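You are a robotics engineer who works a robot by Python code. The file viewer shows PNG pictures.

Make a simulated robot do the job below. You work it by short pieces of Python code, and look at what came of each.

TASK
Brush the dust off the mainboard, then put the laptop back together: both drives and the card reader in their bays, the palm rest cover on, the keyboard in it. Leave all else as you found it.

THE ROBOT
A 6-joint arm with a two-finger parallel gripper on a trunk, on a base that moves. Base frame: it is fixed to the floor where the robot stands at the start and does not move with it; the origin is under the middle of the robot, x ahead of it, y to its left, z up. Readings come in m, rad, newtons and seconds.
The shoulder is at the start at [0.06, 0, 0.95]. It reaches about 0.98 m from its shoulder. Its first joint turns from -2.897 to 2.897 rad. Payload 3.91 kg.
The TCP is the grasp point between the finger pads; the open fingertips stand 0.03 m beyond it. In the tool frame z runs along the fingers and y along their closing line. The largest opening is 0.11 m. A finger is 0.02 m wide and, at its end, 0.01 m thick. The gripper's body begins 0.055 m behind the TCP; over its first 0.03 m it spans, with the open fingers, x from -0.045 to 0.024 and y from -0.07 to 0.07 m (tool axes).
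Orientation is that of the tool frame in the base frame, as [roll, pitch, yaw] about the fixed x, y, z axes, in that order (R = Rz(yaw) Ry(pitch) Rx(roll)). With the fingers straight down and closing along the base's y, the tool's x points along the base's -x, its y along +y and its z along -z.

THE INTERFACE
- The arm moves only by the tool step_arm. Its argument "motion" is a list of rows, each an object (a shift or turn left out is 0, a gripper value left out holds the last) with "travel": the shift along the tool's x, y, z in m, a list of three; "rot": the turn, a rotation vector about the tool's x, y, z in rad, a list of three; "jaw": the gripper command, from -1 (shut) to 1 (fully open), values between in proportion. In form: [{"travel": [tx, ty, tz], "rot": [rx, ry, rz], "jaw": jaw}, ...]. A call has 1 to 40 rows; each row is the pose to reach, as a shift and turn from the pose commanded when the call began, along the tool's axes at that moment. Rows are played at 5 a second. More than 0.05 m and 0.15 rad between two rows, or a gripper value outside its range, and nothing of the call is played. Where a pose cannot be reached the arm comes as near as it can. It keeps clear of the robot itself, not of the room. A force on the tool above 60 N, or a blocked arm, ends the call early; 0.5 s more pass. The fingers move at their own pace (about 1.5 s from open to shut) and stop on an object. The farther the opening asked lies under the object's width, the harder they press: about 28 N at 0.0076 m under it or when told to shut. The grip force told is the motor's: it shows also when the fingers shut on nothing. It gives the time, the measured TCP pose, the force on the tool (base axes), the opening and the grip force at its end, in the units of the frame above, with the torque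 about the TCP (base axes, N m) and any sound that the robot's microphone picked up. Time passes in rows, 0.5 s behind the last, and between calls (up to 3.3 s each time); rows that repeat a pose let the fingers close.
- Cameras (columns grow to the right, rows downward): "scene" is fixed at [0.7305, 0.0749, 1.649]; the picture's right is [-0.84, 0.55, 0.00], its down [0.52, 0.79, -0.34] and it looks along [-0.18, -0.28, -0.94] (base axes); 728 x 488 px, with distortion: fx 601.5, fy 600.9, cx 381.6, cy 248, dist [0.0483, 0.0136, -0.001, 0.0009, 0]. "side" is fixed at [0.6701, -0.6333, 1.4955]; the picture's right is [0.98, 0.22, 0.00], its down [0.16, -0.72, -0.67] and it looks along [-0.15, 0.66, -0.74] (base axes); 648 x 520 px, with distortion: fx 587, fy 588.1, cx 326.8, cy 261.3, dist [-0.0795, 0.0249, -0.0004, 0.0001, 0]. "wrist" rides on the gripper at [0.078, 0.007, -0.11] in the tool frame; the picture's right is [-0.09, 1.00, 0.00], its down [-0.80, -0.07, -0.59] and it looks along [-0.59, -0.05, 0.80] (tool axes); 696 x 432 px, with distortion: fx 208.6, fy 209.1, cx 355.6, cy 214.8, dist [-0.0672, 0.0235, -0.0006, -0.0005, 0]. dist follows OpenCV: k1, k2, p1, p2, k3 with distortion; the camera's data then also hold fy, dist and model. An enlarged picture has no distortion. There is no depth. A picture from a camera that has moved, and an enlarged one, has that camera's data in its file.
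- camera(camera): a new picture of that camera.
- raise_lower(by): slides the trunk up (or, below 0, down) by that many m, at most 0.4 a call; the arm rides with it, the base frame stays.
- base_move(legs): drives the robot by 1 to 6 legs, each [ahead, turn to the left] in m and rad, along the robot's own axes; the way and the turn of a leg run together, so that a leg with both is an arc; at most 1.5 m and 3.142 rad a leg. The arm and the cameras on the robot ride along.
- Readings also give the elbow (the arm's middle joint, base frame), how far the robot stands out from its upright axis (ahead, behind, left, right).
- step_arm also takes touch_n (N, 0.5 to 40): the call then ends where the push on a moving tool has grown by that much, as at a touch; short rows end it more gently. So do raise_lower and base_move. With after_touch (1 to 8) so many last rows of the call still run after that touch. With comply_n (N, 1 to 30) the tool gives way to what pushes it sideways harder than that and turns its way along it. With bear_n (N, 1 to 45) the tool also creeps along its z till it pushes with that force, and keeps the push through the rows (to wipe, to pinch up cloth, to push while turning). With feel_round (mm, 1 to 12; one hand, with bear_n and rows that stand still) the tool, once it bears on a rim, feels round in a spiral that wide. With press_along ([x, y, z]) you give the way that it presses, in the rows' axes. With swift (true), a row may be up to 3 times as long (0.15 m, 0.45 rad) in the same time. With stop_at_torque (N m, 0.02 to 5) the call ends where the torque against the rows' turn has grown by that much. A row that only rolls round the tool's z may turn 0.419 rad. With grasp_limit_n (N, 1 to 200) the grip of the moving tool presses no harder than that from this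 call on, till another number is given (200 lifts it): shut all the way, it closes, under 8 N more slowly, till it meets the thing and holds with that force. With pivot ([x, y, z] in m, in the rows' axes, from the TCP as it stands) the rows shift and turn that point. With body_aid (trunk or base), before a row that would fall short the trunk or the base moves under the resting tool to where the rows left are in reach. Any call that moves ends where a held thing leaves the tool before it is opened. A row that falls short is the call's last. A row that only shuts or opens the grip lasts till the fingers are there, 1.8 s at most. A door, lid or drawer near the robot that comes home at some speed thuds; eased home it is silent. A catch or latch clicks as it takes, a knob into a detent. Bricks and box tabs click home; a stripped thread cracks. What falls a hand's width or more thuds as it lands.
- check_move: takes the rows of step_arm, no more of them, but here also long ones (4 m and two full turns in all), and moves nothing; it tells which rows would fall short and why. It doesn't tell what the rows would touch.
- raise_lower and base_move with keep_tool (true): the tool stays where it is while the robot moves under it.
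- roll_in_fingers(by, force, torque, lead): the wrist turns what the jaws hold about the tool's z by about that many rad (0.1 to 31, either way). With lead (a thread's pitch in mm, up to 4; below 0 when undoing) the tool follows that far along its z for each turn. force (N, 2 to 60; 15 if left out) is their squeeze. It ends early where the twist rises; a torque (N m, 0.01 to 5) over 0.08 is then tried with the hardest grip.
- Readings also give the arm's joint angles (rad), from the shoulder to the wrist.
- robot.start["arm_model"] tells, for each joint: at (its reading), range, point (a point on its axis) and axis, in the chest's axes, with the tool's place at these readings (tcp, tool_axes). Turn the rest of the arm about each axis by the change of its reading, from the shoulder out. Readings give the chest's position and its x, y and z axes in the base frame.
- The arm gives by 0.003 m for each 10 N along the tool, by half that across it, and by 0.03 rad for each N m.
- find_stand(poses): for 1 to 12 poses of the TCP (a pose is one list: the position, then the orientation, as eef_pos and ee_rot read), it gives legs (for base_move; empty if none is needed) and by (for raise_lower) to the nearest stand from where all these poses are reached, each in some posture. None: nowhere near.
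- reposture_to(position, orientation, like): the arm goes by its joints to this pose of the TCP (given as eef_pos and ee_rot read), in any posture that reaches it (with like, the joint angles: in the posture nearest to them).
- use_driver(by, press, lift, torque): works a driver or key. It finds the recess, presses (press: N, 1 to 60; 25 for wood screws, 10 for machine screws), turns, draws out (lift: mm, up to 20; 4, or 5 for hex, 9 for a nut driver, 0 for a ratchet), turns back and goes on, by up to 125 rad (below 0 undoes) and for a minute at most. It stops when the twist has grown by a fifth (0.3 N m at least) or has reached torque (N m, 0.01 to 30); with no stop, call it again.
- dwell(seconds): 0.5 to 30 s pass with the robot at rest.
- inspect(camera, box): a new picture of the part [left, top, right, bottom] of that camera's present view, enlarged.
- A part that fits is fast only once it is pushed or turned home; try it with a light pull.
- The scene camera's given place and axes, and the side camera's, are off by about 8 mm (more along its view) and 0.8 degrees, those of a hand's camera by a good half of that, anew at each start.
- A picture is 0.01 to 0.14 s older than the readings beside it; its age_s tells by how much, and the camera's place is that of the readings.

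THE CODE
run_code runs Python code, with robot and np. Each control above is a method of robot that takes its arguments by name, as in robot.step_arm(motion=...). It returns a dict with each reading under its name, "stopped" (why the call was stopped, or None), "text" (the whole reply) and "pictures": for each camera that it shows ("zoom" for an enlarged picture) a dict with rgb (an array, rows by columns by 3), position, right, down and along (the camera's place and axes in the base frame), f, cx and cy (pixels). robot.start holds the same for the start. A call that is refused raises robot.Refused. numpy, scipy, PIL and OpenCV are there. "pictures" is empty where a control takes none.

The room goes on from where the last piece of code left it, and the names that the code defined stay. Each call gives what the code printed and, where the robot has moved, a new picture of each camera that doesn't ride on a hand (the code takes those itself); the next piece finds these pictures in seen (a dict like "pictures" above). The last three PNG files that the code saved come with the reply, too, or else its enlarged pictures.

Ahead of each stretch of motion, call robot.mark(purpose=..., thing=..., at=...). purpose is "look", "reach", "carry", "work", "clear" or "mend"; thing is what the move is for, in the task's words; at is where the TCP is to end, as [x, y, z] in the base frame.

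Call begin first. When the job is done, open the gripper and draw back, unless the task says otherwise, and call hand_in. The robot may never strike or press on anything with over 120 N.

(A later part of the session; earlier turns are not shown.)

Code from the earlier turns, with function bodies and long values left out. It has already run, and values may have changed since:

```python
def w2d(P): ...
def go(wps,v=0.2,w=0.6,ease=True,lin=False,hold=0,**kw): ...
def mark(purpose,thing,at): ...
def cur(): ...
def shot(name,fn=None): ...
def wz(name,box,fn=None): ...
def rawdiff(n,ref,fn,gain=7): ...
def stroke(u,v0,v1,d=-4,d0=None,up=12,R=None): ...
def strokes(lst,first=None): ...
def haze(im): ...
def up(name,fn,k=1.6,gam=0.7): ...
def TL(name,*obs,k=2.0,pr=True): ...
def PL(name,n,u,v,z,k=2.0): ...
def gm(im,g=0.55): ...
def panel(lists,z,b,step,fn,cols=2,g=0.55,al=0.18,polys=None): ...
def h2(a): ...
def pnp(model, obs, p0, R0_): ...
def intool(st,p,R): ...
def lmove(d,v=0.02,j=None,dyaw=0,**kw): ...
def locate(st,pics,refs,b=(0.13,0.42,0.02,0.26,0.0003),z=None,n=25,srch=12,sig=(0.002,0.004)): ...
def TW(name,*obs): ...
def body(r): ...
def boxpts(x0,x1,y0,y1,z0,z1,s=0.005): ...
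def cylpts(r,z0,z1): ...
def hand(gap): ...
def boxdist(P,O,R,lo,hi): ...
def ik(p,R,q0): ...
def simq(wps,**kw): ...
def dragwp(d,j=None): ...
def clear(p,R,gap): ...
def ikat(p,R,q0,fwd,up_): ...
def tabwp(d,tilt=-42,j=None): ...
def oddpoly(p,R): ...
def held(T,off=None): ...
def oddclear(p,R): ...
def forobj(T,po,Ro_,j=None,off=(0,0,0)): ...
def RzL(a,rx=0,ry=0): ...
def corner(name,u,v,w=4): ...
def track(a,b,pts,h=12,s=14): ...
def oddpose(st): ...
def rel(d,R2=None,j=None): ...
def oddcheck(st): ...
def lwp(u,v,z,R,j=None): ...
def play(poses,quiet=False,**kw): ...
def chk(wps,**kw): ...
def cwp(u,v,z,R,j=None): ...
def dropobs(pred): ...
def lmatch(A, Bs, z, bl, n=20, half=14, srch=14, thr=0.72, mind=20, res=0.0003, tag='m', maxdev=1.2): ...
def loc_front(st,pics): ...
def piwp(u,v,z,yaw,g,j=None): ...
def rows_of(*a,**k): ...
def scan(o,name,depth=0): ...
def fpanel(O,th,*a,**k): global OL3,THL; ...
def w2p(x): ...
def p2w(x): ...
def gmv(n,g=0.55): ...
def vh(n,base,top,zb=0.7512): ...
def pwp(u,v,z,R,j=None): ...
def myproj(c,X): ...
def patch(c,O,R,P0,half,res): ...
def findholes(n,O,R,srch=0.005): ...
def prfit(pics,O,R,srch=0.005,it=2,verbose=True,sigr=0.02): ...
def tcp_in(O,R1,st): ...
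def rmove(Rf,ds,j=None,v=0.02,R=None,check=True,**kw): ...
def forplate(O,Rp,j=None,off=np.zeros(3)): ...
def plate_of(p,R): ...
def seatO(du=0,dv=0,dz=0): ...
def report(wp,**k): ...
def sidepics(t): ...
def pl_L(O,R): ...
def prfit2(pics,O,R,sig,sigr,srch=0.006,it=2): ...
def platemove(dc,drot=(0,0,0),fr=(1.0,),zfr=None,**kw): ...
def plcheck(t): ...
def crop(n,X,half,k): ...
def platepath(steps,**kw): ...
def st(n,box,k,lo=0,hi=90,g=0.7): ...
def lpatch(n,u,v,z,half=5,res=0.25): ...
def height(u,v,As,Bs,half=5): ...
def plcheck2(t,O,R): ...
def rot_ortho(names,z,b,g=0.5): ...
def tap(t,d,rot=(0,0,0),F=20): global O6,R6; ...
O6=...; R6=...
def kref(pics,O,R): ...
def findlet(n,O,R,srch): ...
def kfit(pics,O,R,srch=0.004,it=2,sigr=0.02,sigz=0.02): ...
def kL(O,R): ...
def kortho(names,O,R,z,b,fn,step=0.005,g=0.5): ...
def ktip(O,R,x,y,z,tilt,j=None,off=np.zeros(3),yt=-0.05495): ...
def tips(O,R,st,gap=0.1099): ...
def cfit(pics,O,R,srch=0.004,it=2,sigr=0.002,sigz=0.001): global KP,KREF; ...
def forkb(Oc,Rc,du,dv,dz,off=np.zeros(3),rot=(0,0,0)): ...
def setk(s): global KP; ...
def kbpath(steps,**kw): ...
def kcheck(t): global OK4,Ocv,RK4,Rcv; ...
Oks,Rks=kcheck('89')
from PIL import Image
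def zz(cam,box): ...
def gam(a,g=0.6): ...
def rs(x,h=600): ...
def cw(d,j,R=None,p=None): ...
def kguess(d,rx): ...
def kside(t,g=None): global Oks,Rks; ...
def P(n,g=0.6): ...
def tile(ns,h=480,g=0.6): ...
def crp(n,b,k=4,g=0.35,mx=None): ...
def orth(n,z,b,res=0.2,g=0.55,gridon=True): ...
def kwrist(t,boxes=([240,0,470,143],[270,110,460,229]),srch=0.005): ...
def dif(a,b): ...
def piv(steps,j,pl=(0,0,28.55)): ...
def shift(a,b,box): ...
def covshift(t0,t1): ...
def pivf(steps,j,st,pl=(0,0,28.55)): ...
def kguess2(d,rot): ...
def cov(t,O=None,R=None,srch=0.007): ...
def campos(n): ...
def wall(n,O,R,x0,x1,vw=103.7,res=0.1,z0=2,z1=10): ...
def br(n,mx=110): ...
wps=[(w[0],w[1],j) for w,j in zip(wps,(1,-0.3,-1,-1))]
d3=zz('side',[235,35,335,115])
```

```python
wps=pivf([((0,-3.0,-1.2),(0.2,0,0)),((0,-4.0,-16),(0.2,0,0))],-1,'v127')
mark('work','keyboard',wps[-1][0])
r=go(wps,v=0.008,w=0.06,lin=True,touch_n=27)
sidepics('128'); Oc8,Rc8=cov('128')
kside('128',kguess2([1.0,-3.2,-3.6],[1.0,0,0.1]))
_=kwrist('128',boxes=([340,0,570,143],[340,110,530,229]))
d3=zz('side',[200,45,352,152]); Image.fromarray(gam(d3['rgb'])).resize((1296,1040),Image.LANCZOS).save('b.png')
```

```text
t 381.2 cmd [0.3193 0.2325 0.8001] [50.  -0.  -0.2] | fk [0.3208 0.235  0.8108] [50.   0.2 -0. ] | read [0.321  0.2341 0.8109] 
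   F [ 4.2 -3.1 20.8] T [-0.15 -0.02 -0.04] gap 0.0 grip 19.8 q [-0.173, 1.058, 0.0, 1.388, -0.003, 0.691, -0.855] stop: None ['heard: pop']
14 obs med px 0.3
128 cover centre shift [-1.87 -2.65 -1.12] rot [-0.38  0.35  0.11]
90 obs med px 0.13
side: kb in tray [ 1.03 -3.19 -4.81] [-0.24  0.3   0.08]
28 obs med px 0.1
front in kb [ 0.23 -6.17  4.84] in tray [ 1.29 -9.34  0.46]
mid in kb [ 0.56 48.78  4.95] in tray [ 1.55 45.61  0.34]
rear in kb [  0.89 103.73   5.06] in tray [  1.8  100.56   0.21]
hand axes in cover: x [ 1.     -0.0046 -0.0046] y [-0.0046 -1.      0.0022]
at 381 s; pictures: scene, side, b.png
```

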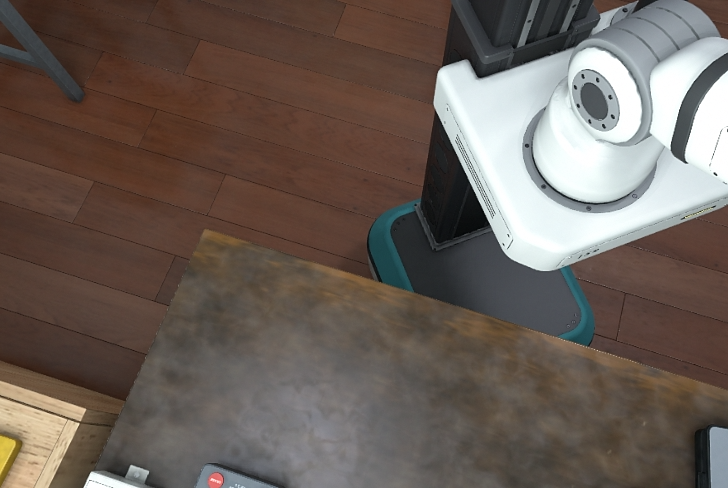

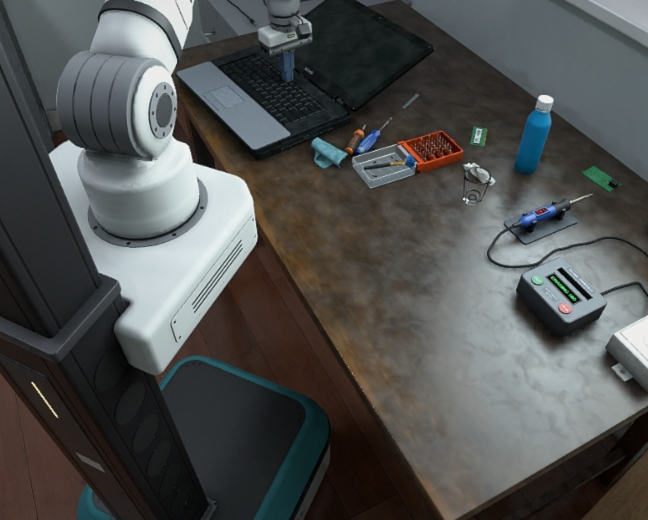

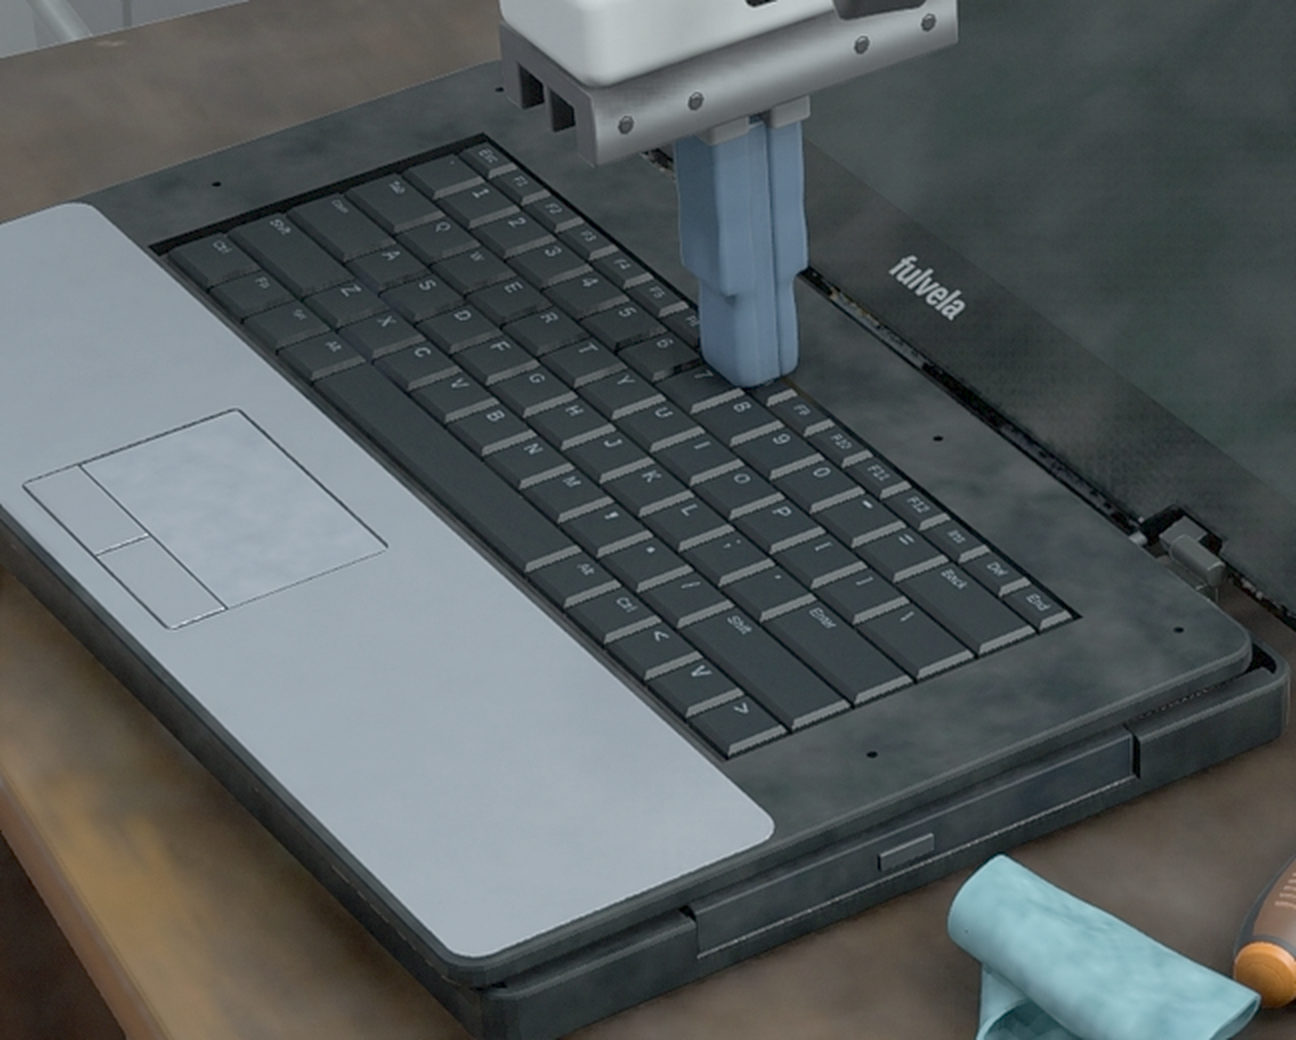

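```python
wps=piv([((0.8,1.5,9.0),(0,0,0))],-1)
mark('clear','keyboard',wps[-1][0])
r=go(wps,v=0.008,w=0.06,lin=True,hold=2)
sidepics('129'); Oc9,Rc9=cov('129')
kside('129')
```

```text
t 383.5 cmd [0.3199 0.234  0.8091] [50.  -0.  -0.2] | fk [0.3202 0.234  0.8109] [50.2 -0.3 -0. ] | read [0.3197 0.2354 0.8117] 
   F [ 1.5 -2.3  5.1] T [-0.05 -0.01  0.01] gap 0.0 grip 19.5 q [-0.173, 1.056, 0.0, 1.386, -0.003, 0.702, -0.857] stop: None ['mean force: [-0.8, -3.2, 4.33]']
14 obs med px 0.24
129 cover centre shift [-1.99 -2.59 -1.  ] rot [-0.4   0.36  0.08]
90 obs med px 0.13
side: kb in tray [ 0.8  -2.91 -4.74] [-0.26  0.31  0.05]
at 384 s; pictures: scene, side, 1254_zoom.png, 1255_zoom.png, 1256_zoom.png
```

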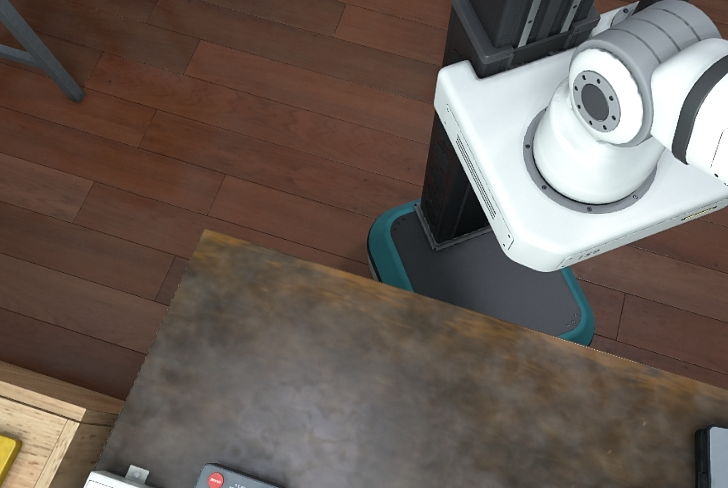

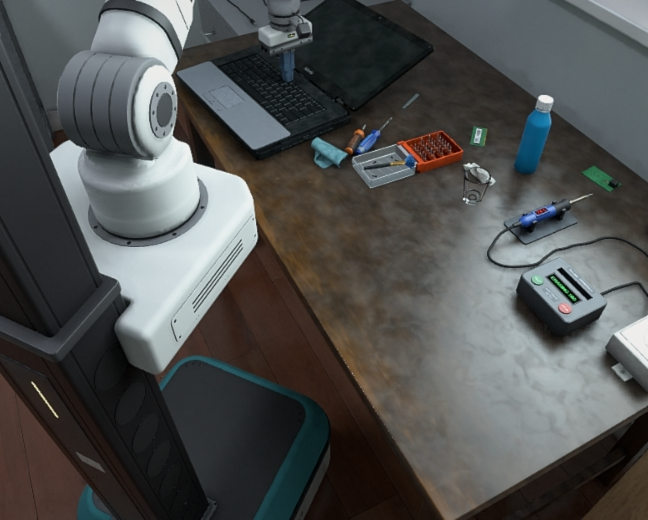

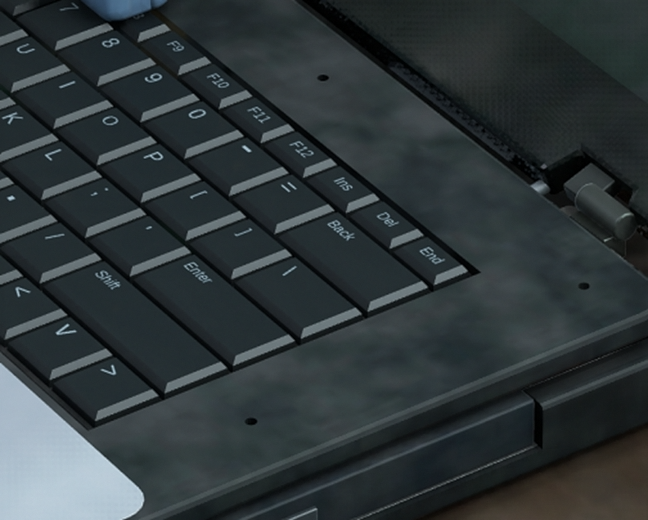

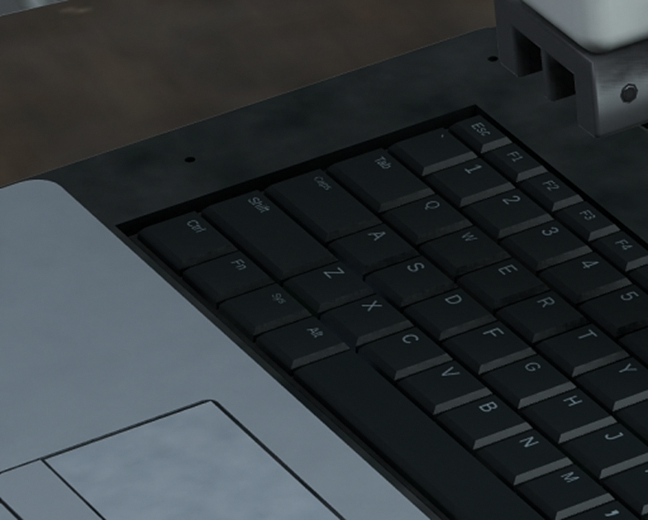

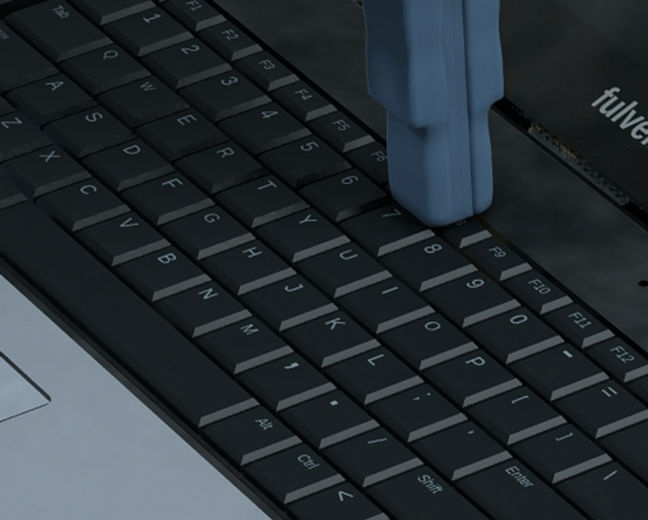

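```python
shot('v129')
wps=pivf([((0,-1,5),(0.1,0,0)),((1,-15,8),(0.2,0,0)),((4,-62,8),(0.2,0,0)),((5,-76,3.5),(0.2,0,0))],-1,'v129')
mark('reach','palm rest cover',wps[-1][0])
r=go(wps,v=0.06)
sidepics('130'); cov('130')
wps=piv([((0,0,-7),(0,0,0))],-1)
r=go(wps,v=0.006,lin=True,touch_n=2.0)
sidepics('131'); cov('131')
```

```text
t 386.0 cmd [0.3354 0.1592 0.8136] [50.2 -0.2 -0.2] | fk [0.3362 0.1601 0.8143] [50.  -0.1 -0.1] | read [0.3365 0.1595 0.8125] 
   F [0.4 0.7 0.2] T [-0.01 -0.01  0.01] gap 0.0 grip 20.0 q [-0.251, 0.946, 0.0, 1.641, -0.007, 0.553, -0.773] stop: None []
14 obs med px 0.31
130 cover centre shift [-2.04 -2.62 -1.09] rot [-0.12  0.11  0.07]
t 387.7 cmd [0.3366 0.1597 0.8101] [50.  -0.3 -0.1] | fk [0.3366 0.1597 0.8101] [50.  -0.3 -0.1] | read [0.3352 0.1602 0.8109] 
   F [ 0.6 -1.2  0.6] T [ 0.03 -0.01 -0.04] gap 0.0 grip 20.2 q [-0.251, 0.955, 0.0, 1.637, -0.007, 0.552, -0.773] stop: stopped in row 6: the force on the tool changed by as much as was asked; the commanded pose now lies on the row's line, as far along as the tool got ['heard: snap', "stopped in row 6: the force on the tool changed by as much as was asked; the commanded pose now lies on the row's line, as far along as the tool got"]
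14 obs med px 0.3
131 cover centre shift [-2.05 -2.56 -0.98] rot [-0.16  0.1   0.09]
at 388 s; pictures: scene, side, 1270_zoom.png, 1271_zoom.png, 1272_zoom.png
```

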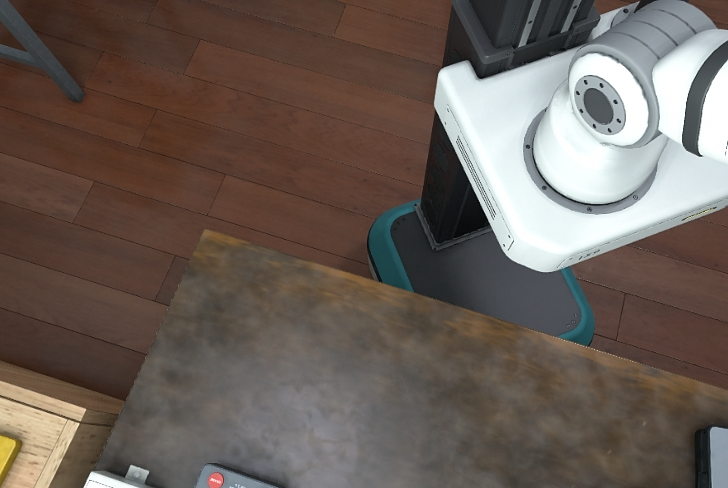

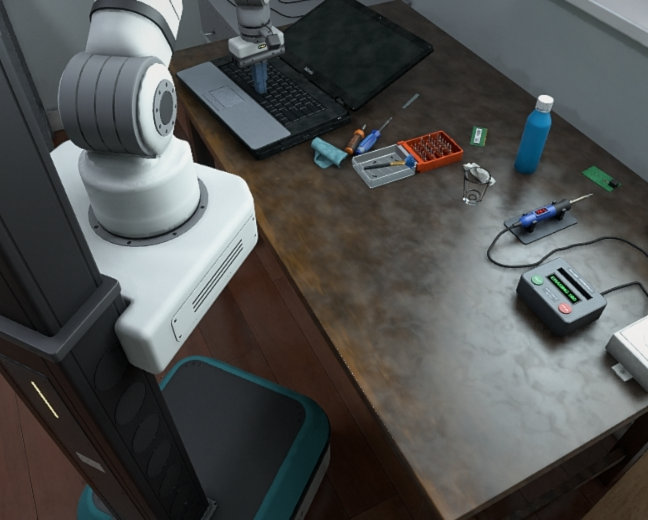

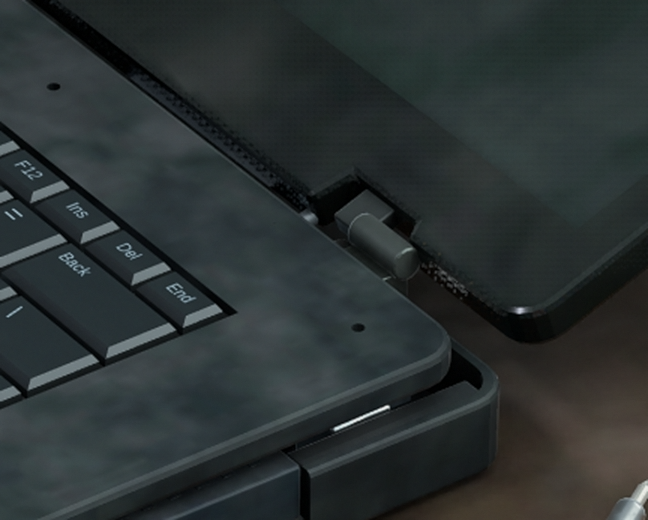

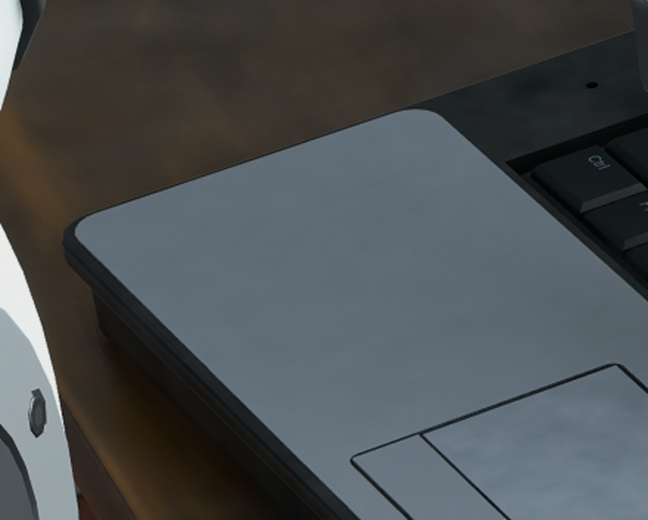

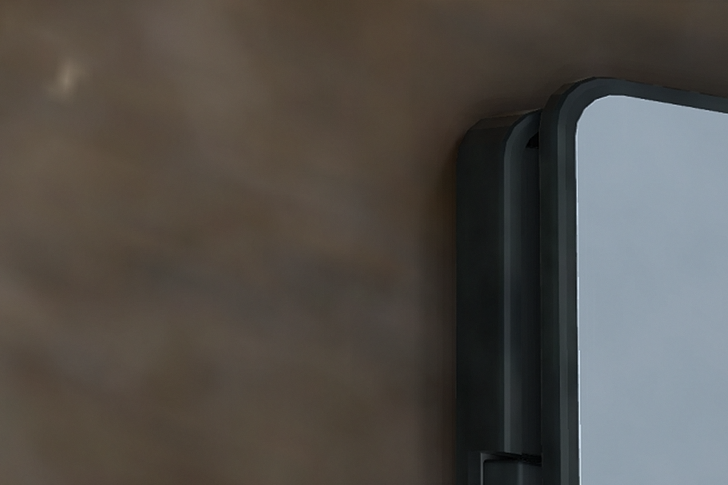

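```python
wps=piv([((0.7,5.0,0),(0,0,0))],-1)
mark('work','palm rest cover',wps[-1][0])
r=go(wps,v=0.005,lin=True,bear_n=2.5)
sidepics('132'); Oc2,Rc2=cov('132')
kside('132',kguess2([1.0,0.3,-4.6],[0,0,0]))
Image.fromarray(np.vstack([np.hstack([P('si_132_fl'),P('si_132_rr')]),np.hstack([P('si_132_fr'),P('si_132_a')])])).save('c.png')
```

```text
t 389.5 cmd [0.3365 0.1653 0.8112] [50.1 -0.2 -0.1] | fk [0.3365 0.1653 0.8112] [50.1 -0.2 -0.1] | read [0.3361 0.1657 0.8099] 
   F [ 1.4 -0.2  2.3] T [ 0.03 -0.05  0.04] gap 0.0 grip 20.3 q [-0.243, 0.958, 0.0, 1.625, -0.005, 0.559, -0.784] stop: None []
14 obs med px 0.36
132 cover centre shift [-1.68 -1.95 -0.96] rot [-0.19  0.12  0.29]
60 obs med px 0.11
side: kb in tray [ 0.96 -2.25 -4.6 ] [-0.05  0.08  0.27]
at 390 s; pictures: scene, side, c.png
```

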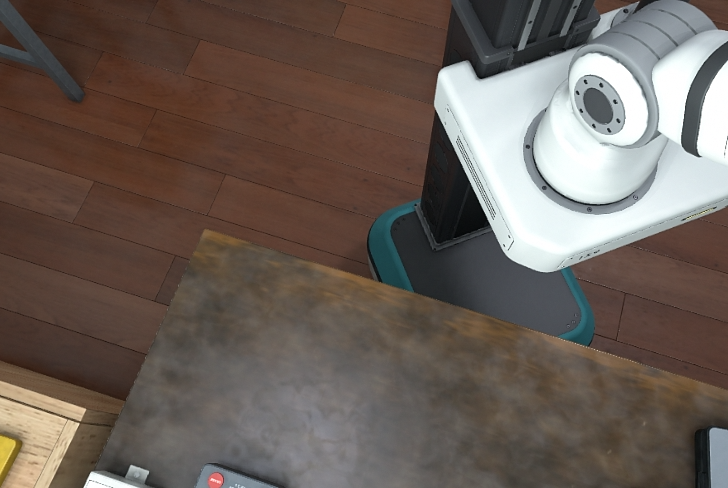

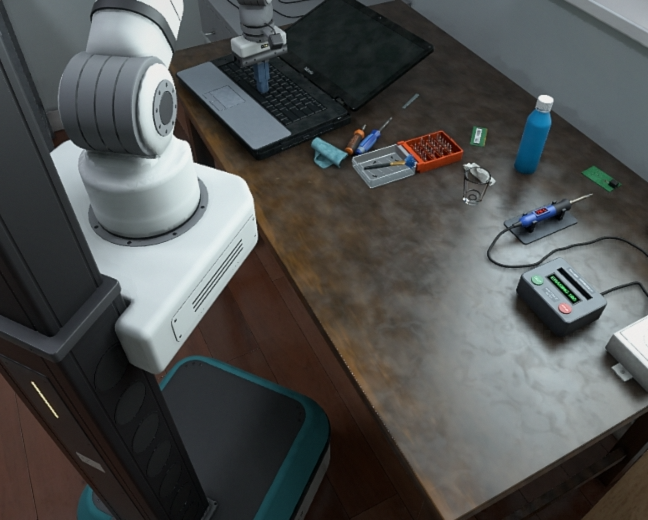

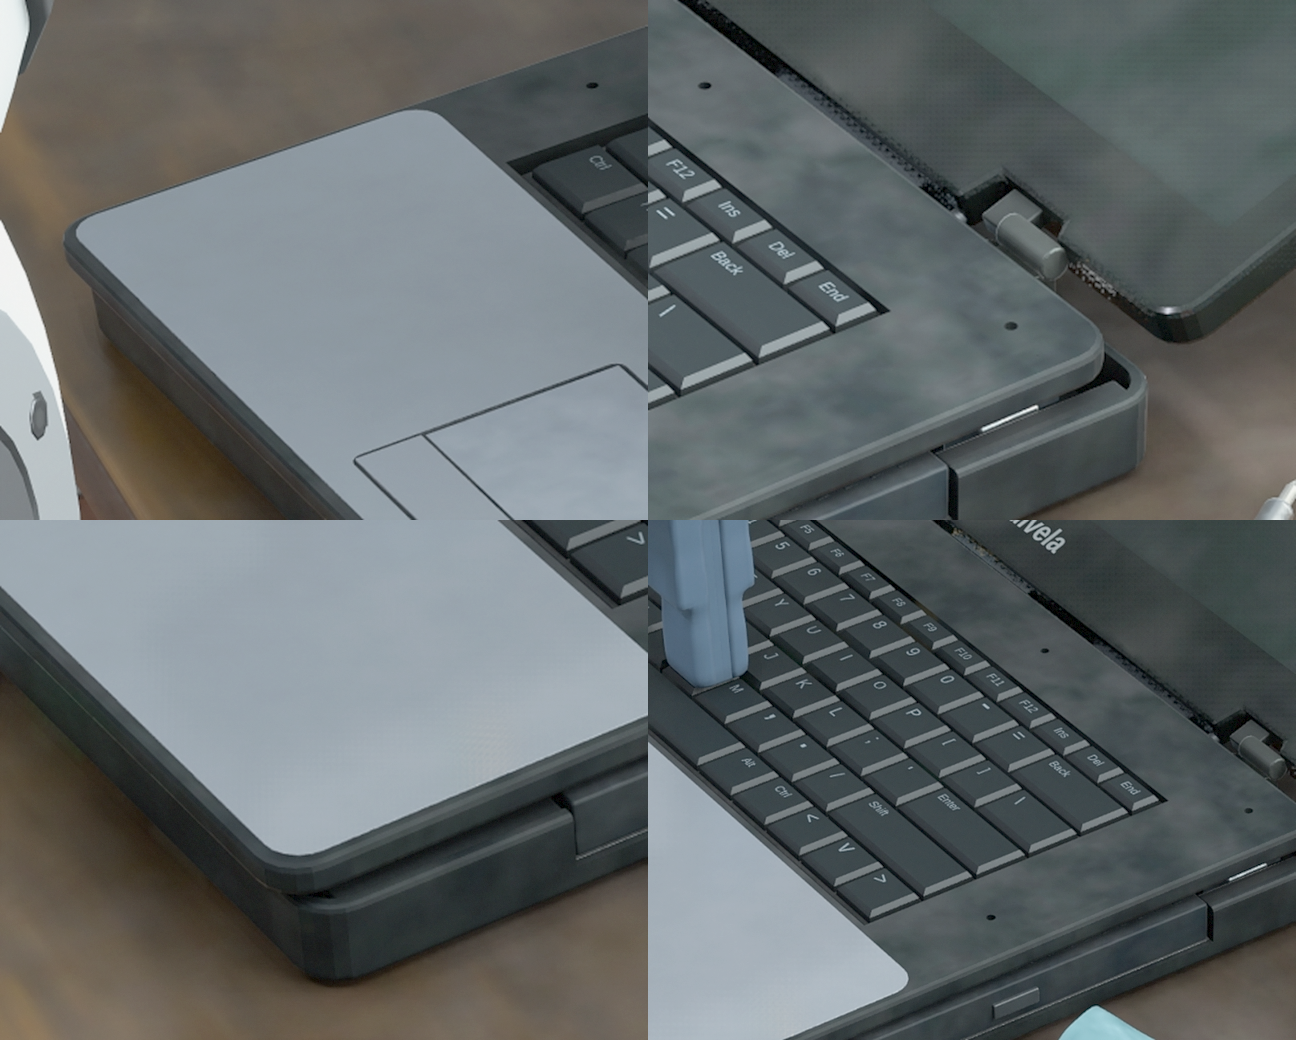

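```python
_=kwrist('132',boxes=([200,0,430,143],[230,110,420,229]))
O_,R_,Rk_,tipc=_
okc=R6.T@(Oks-O6)*1000-np.array([192.3,158.55,8.75])+np.array([0,0,0.4]); now=okc+R6.T@Rks@tipc
print(now)
T=lambda q: tuple(np.array(q)-now)
wps=pivf([(T((now[0],now[1]-2,6)),(0.1,0,0)),(T((now[0]+2,now[1]-25,11)),(0.2,0,0)),(T((18,-150,11)),(0.2,0,0)),(T((20,-169,5)),(0.2,0,0)),(T((20,-170,-5)),(0.2,0,0))],-1,'v132')
print(chk(wps))
mark('reach','palm rest cover',wps[-1][0])
r=go(wps,v=0.08,hold=1)
shot('v133'); wz('v133_a',[290,120,420,210])
d3=zz('side',[195,65,265,125]); Image.fromarray(np.hstack([rs(gam(d3['rgb'])),rs(P('v133_a'))])).save('b.png')
sidepics('133'); cov('133')
```

```text
27 obs med px 0.07
front in kb [  6.27 -77.21   5.42] in tray [  7.59 -79.42   1.29]
mid in kb [  6.7  -22.26   5.  ] in tray [  7.77 -24.47   0.82]
rear in kb [ 7.13 32.69  4.59] in tray [ 7.94 30.48  0.35]
hand axes in cover: x [ 1.     -0.0032 -0.0004] y [-0.0032 -1.      0.0085]
[  7.7675 -24.4712   0.8186]
every row is in reach
True
t 392.5 cmd [0.3682 0.0227 0.8038] [50.1 -0.  -0.2] | fk [0.3659 0.0214 0.8026] [50.  -0.2 -0.2] | read [0.3659 0.0217 0.8014] 
   F [-0.2 -0.1  0.6] T [-0.   -0.04  0.01] gap 0.0 grip 19.5 q [-0.447, 0.846, 0.0, 1.979, -0.012, 0.318, -0.572] stop: None []
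10 obs med px 0.1
133 cover centre shift [-1.88 -1.76 -1.01] rot [-0.16  0.11  0.24]
at 392 s; pictures: scene, side, b.png
```

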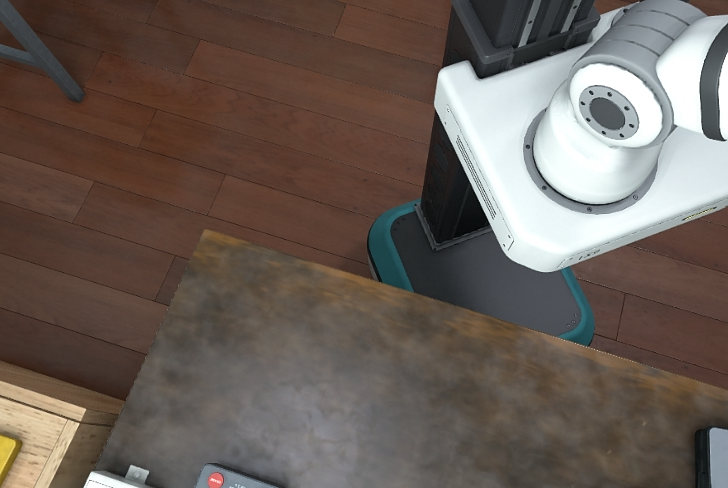

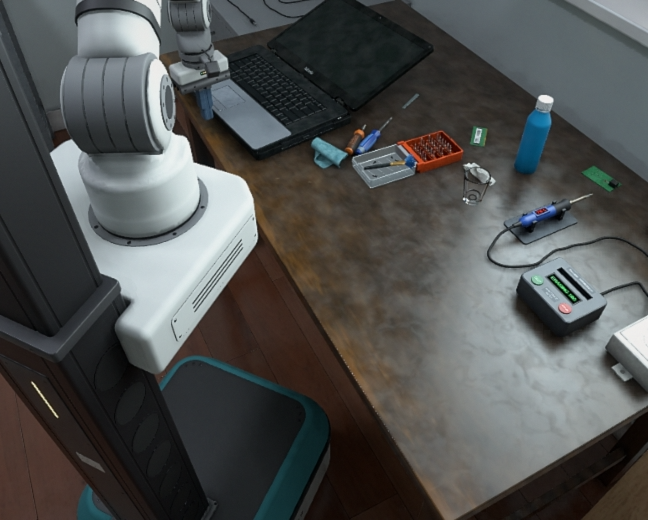

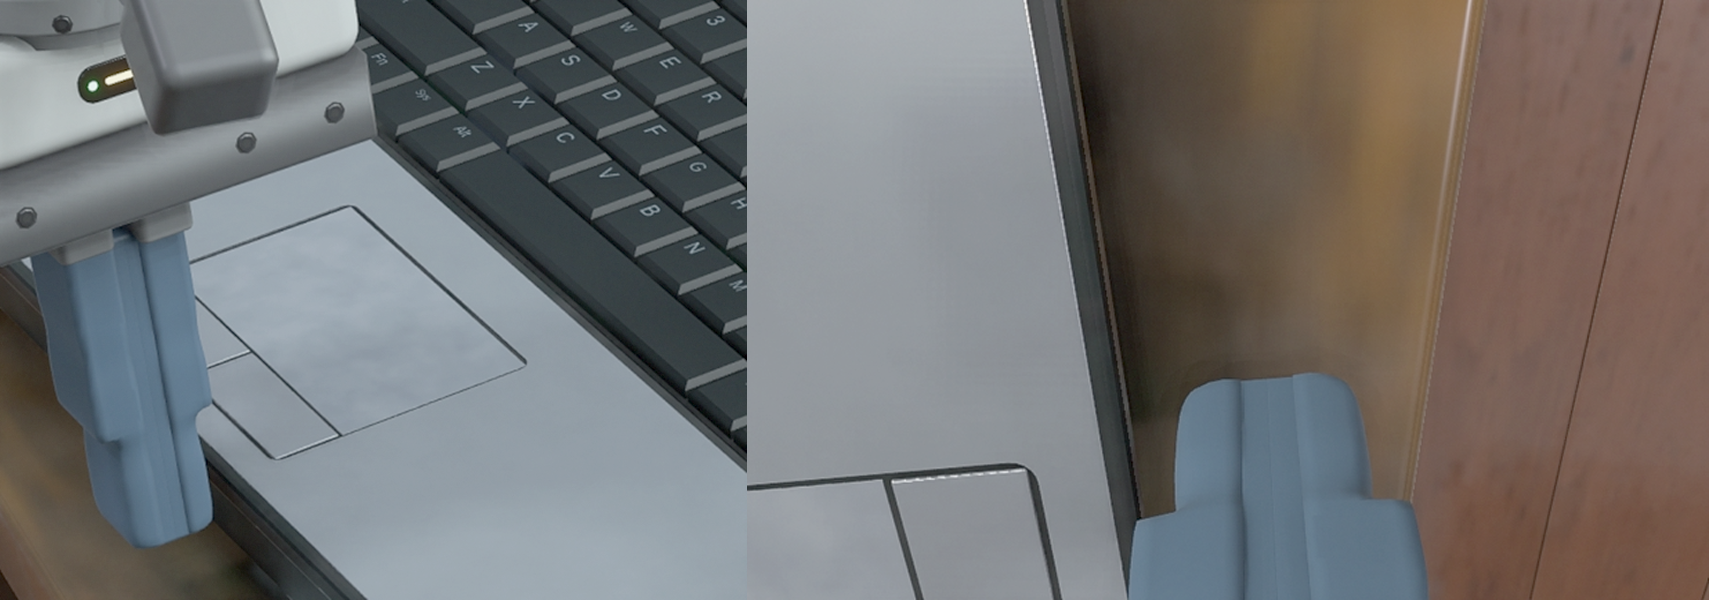

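```python
wps=pivf([((0,5.3,0.8),(0,0,0)),((0.4,9.8,-1.4),(0,0,0))],-1,'v133')
mark('work','palm rest cover',wps[-1][0])
r=go(wps,v=0.006,lin=True,touch_n=7)
sidepics('134'); cov('134')
Image.fromarray(np.vstack([np.hstack([P('si_134_fl'),P('si_134_rr')]),np.hstack([P('si_134_fr'),P('si_134_a')])])).save('c.png')
```

```text
t 395.0 cmd [0.3649 0.0312 0.8013] [50.  -0.2 -0.2] | fk [0.364  0.0316 0.8007] [50.2 -0.1 -0.1] | read [0.3643 0.0309 0.8005] 
   F [-0.2 -2.7  1.3] T [-0.06  0.    0.04] gap 0.0 grip 19.5 q [-0.429, 0.857, 0.0, 1.958, -0.009, 0.326, -0.595] stop: None []
12 obs med px 0.16
134 cover centre shift [-1.73  0.8  -0.92] rot [-0.1   0.06  0.11]
at 395 s; pictures: scene, side, c.png
```

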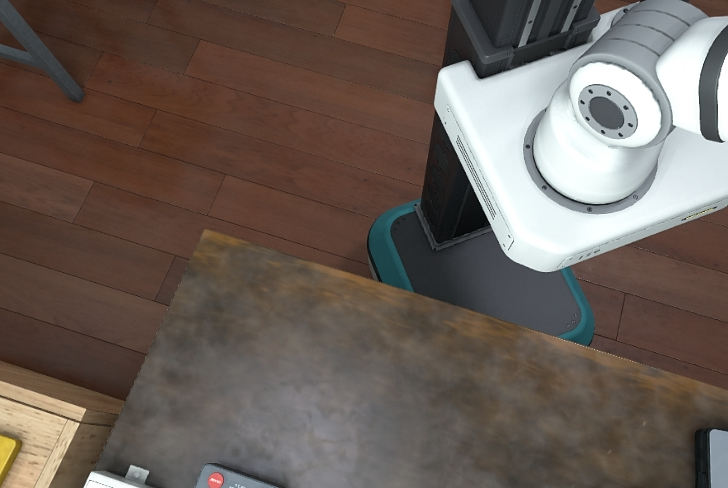

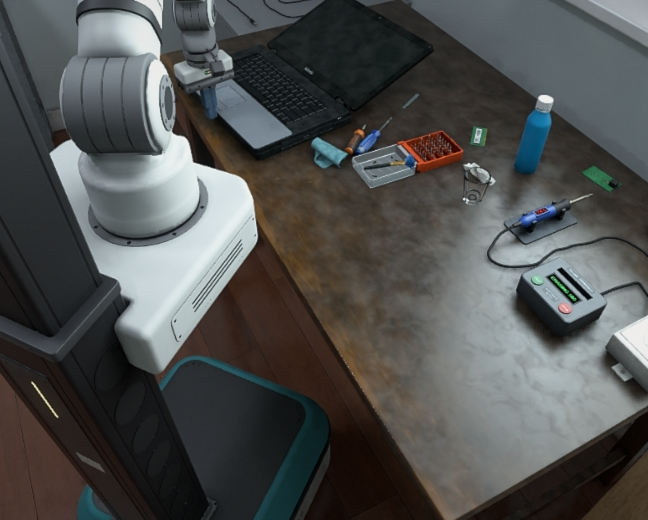

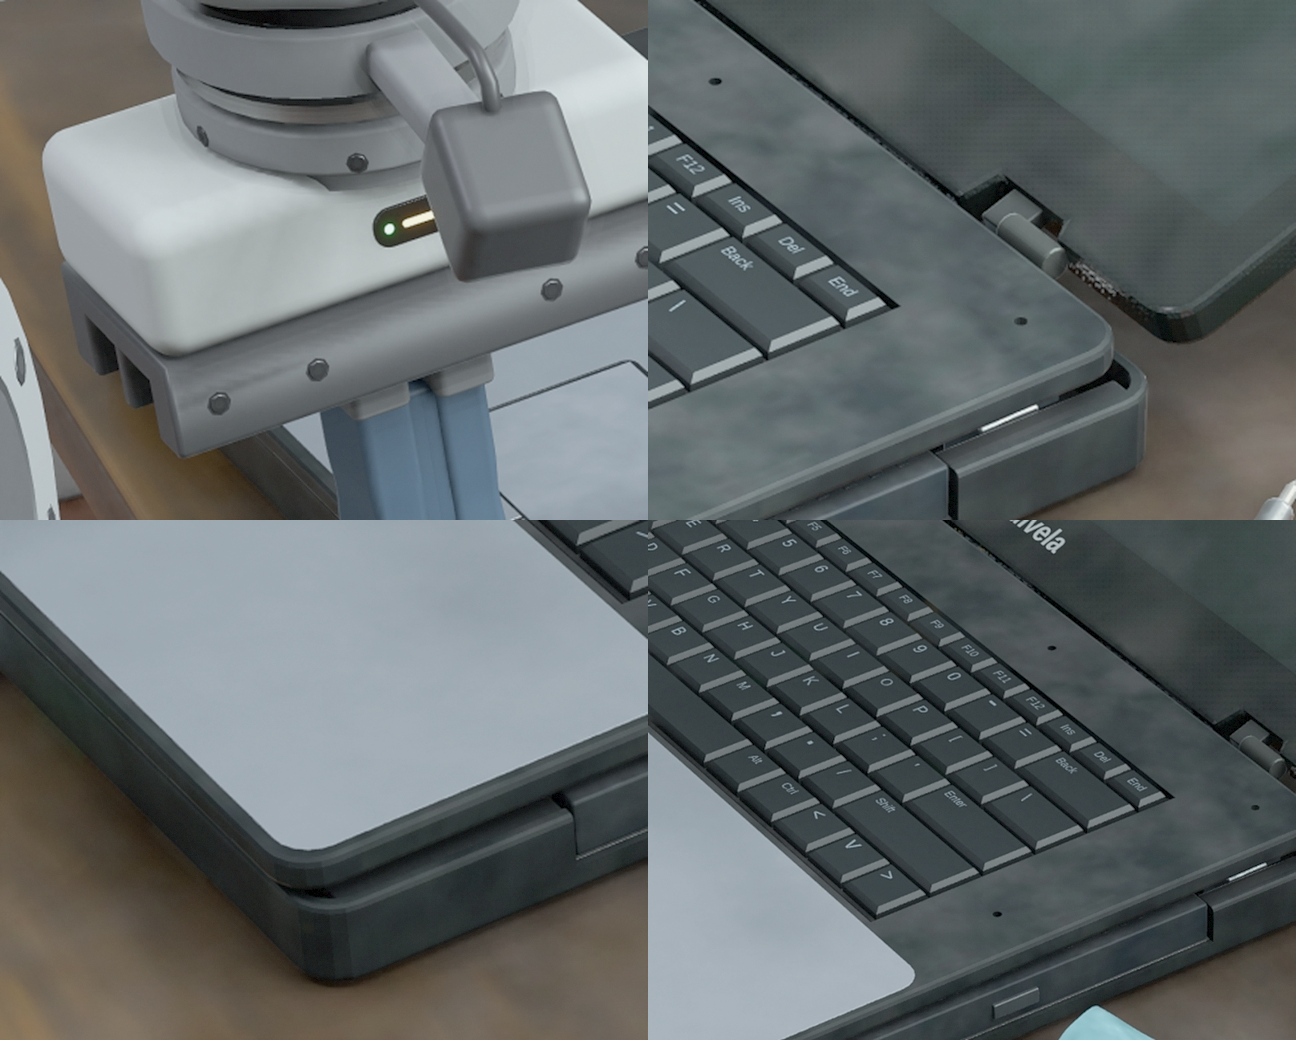

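```python
shot('v134')
wps=pivf([((0,-7,2),(0,0,0)),((0,-16,35),(0,0,0)),((0,-25,110),(0,0,0)),((0,-30,190),(0,0,0))],-1,'v134')
wps=[(w[0],w[1],j) for w,j in zip(wps,(-1,-1,0.6,1))]
print(chk(wps))
mark('clear','laptop',wps[-1][0])
r=go(wps,v=0.14,hold=2)
print('heard' in r, r.get('heard'))
sidepics('135'); cov('135'); covshift('134','135')
kside('135',kguess2([0.8,0.4,-4.6],[0,0,0.05]))
d3=zz('side',[170,20,370,170]); Image.fromarray(gam(d3['rgb'])).resize((1296,1040),Image.LANCZOS).save('b.png')
p=robot.camera(camera='wrist')['pictures']['wrist']
Image.fromarray(gam(p['rgb'])).resize((1392,864),Image.LANCZOS).save('w.png')
```

```text
every row is in reach
True
t 397.5 cmd [ 0.3682 -0.0001  0.9903] [50.2 -0.1 -0.1] | fk [0.3675 0.0013 0.9894] [50.1 -0.2 -0.3] | read [0.3663 0.0021 0.9877] 
   F [-0.5  0.2 -0.6] T [ 0.02 -0.01  0.01] gap 0.1099 grip 0.2 q [-0.485, 0.435, 0.0, 2.023, -0.009, 0.686, -0.539] stop: None ['mean force: [-0.19, -0.04, -0.25]']
False None
16 obs med px 0.27
135 cover centre shift [-1.2   0.85 -0.84] rot [-0.09  0.03  0.06]
rr hole [1.34 0.91] | rr hole2 [1.71 0.7 ] | rr base [-0.03  0.02] | fr corner [0.35 0.4 ] | fr base [ 0.05 -0.03] | fl pad x | fl hole x | fl corner x | 
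88 obs med px 0.12
side: kb in tray [ 1.44  0.54 -4.4 ] [ 0.05 -0.01  0.07]
at 398 s; pictures: scene, side, b.png, w.png
```

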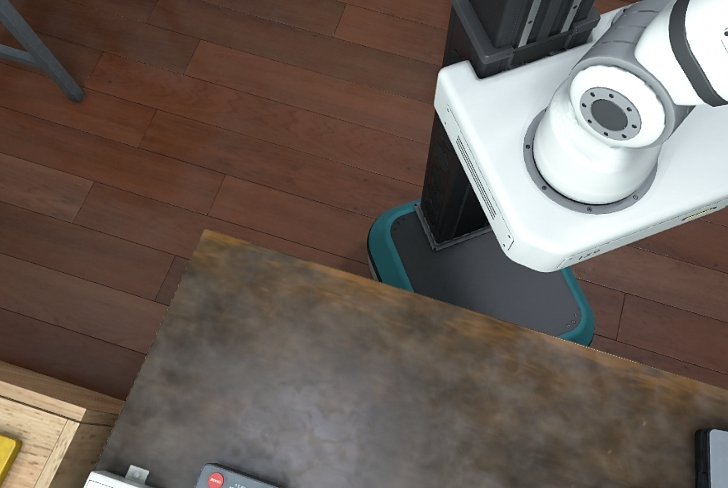

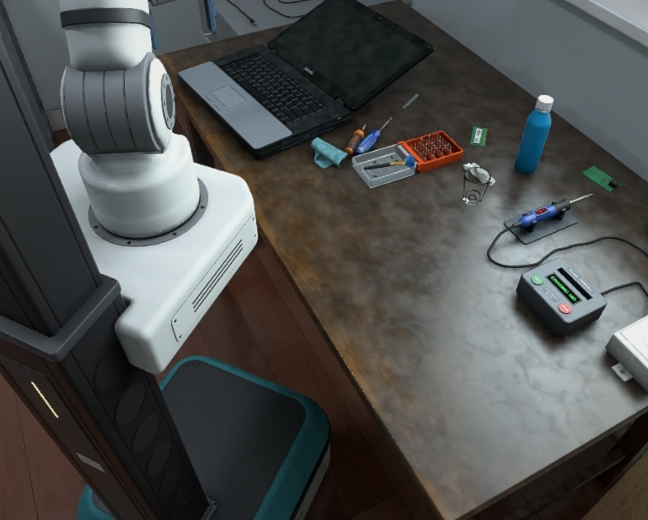

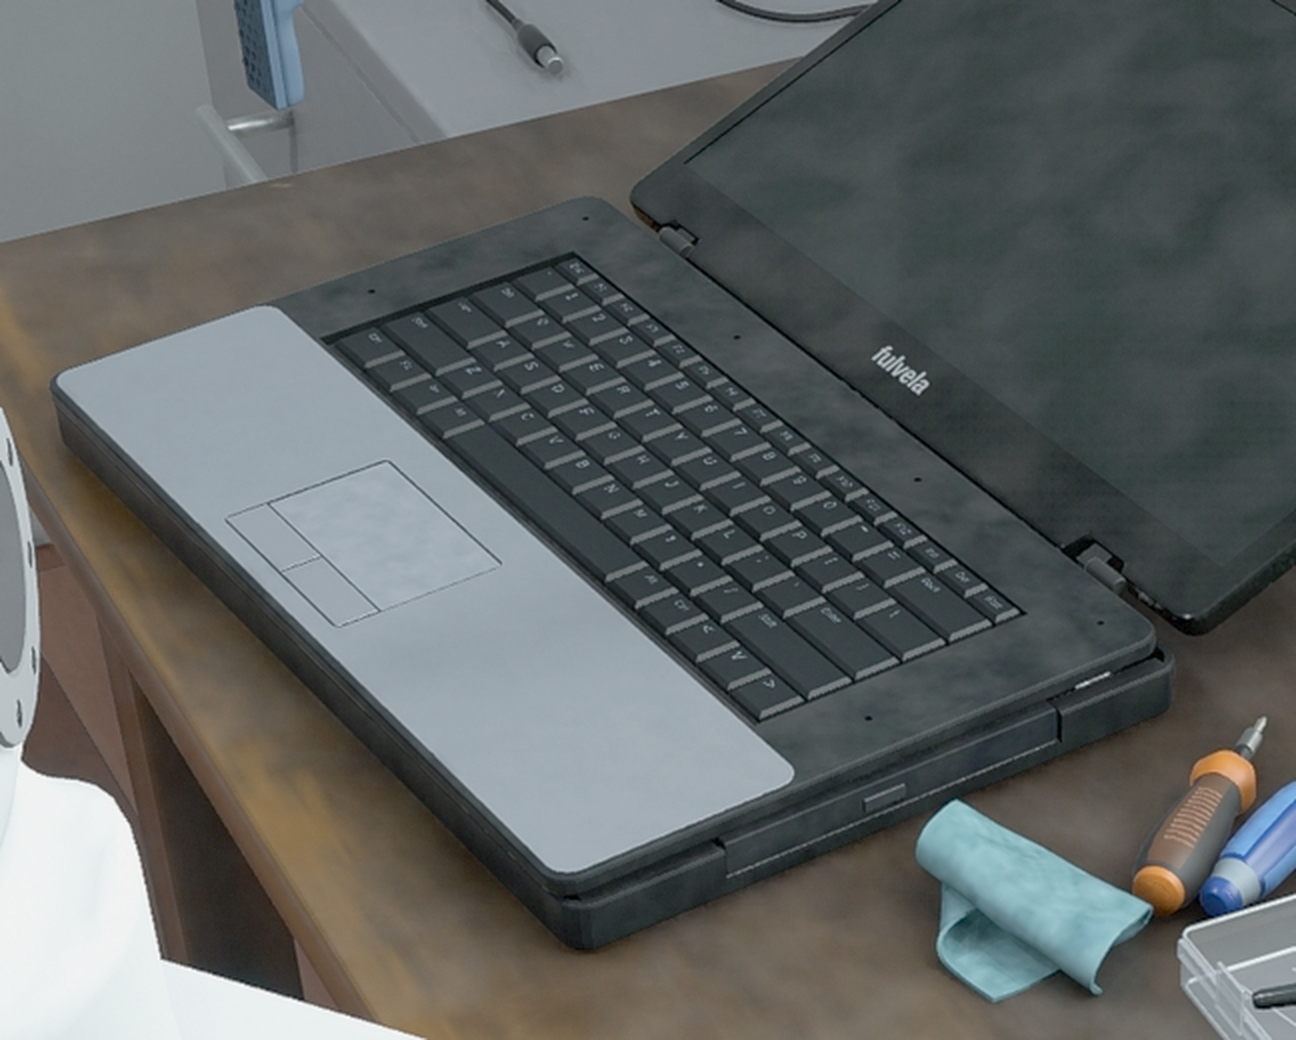

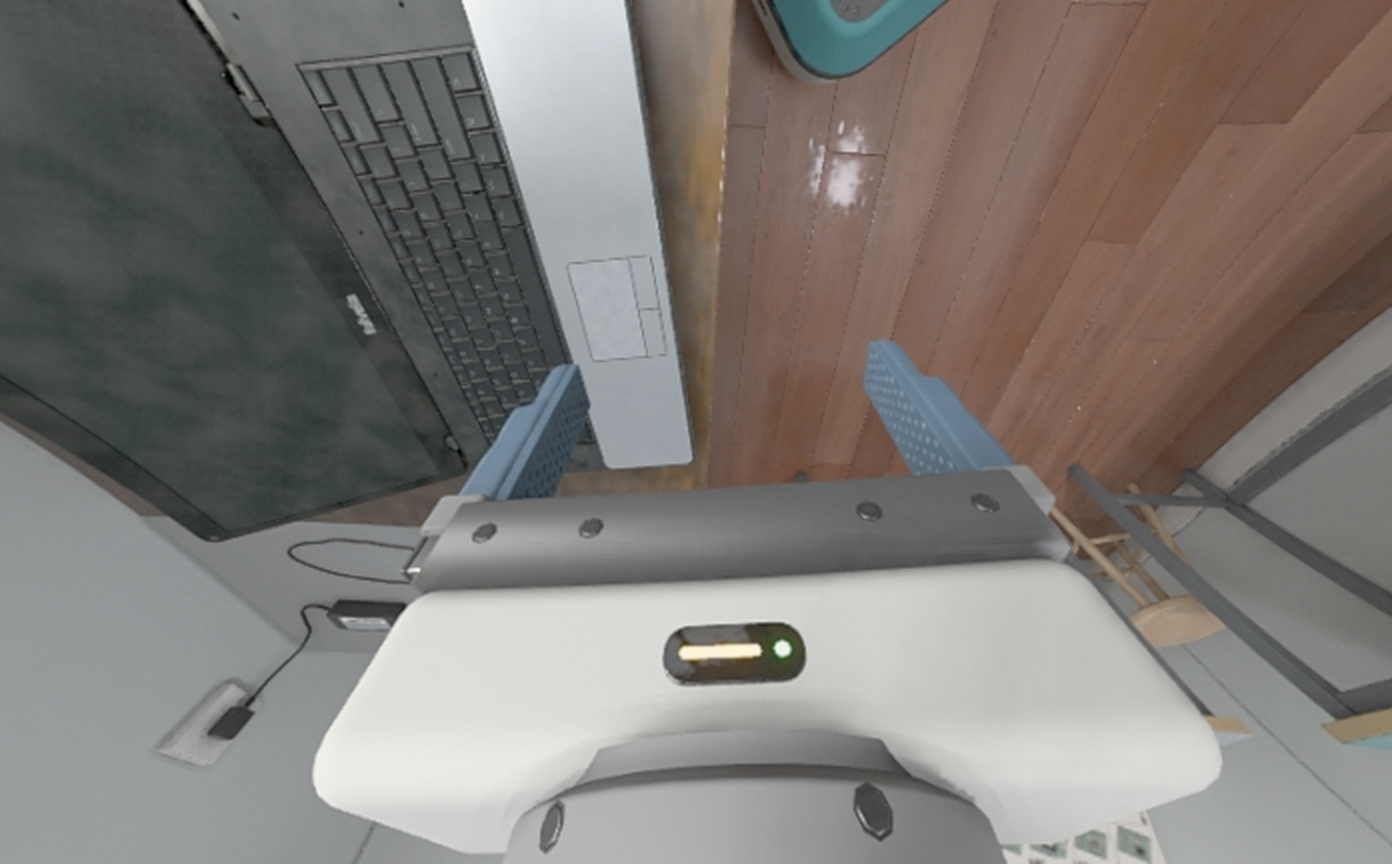

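```python
s0=robot.start['pictures']['side']['rgb']; s1=robot.camera(camera='side')['pictures']['side']['rgb']
Image.fromarray(np.hstack([gam(s0,0.75),gam(s1,0.75)])).resize((1944,780),Image.LANCZOS).save('a.png')
```

```text
at 398 s; pictures: a.png
```

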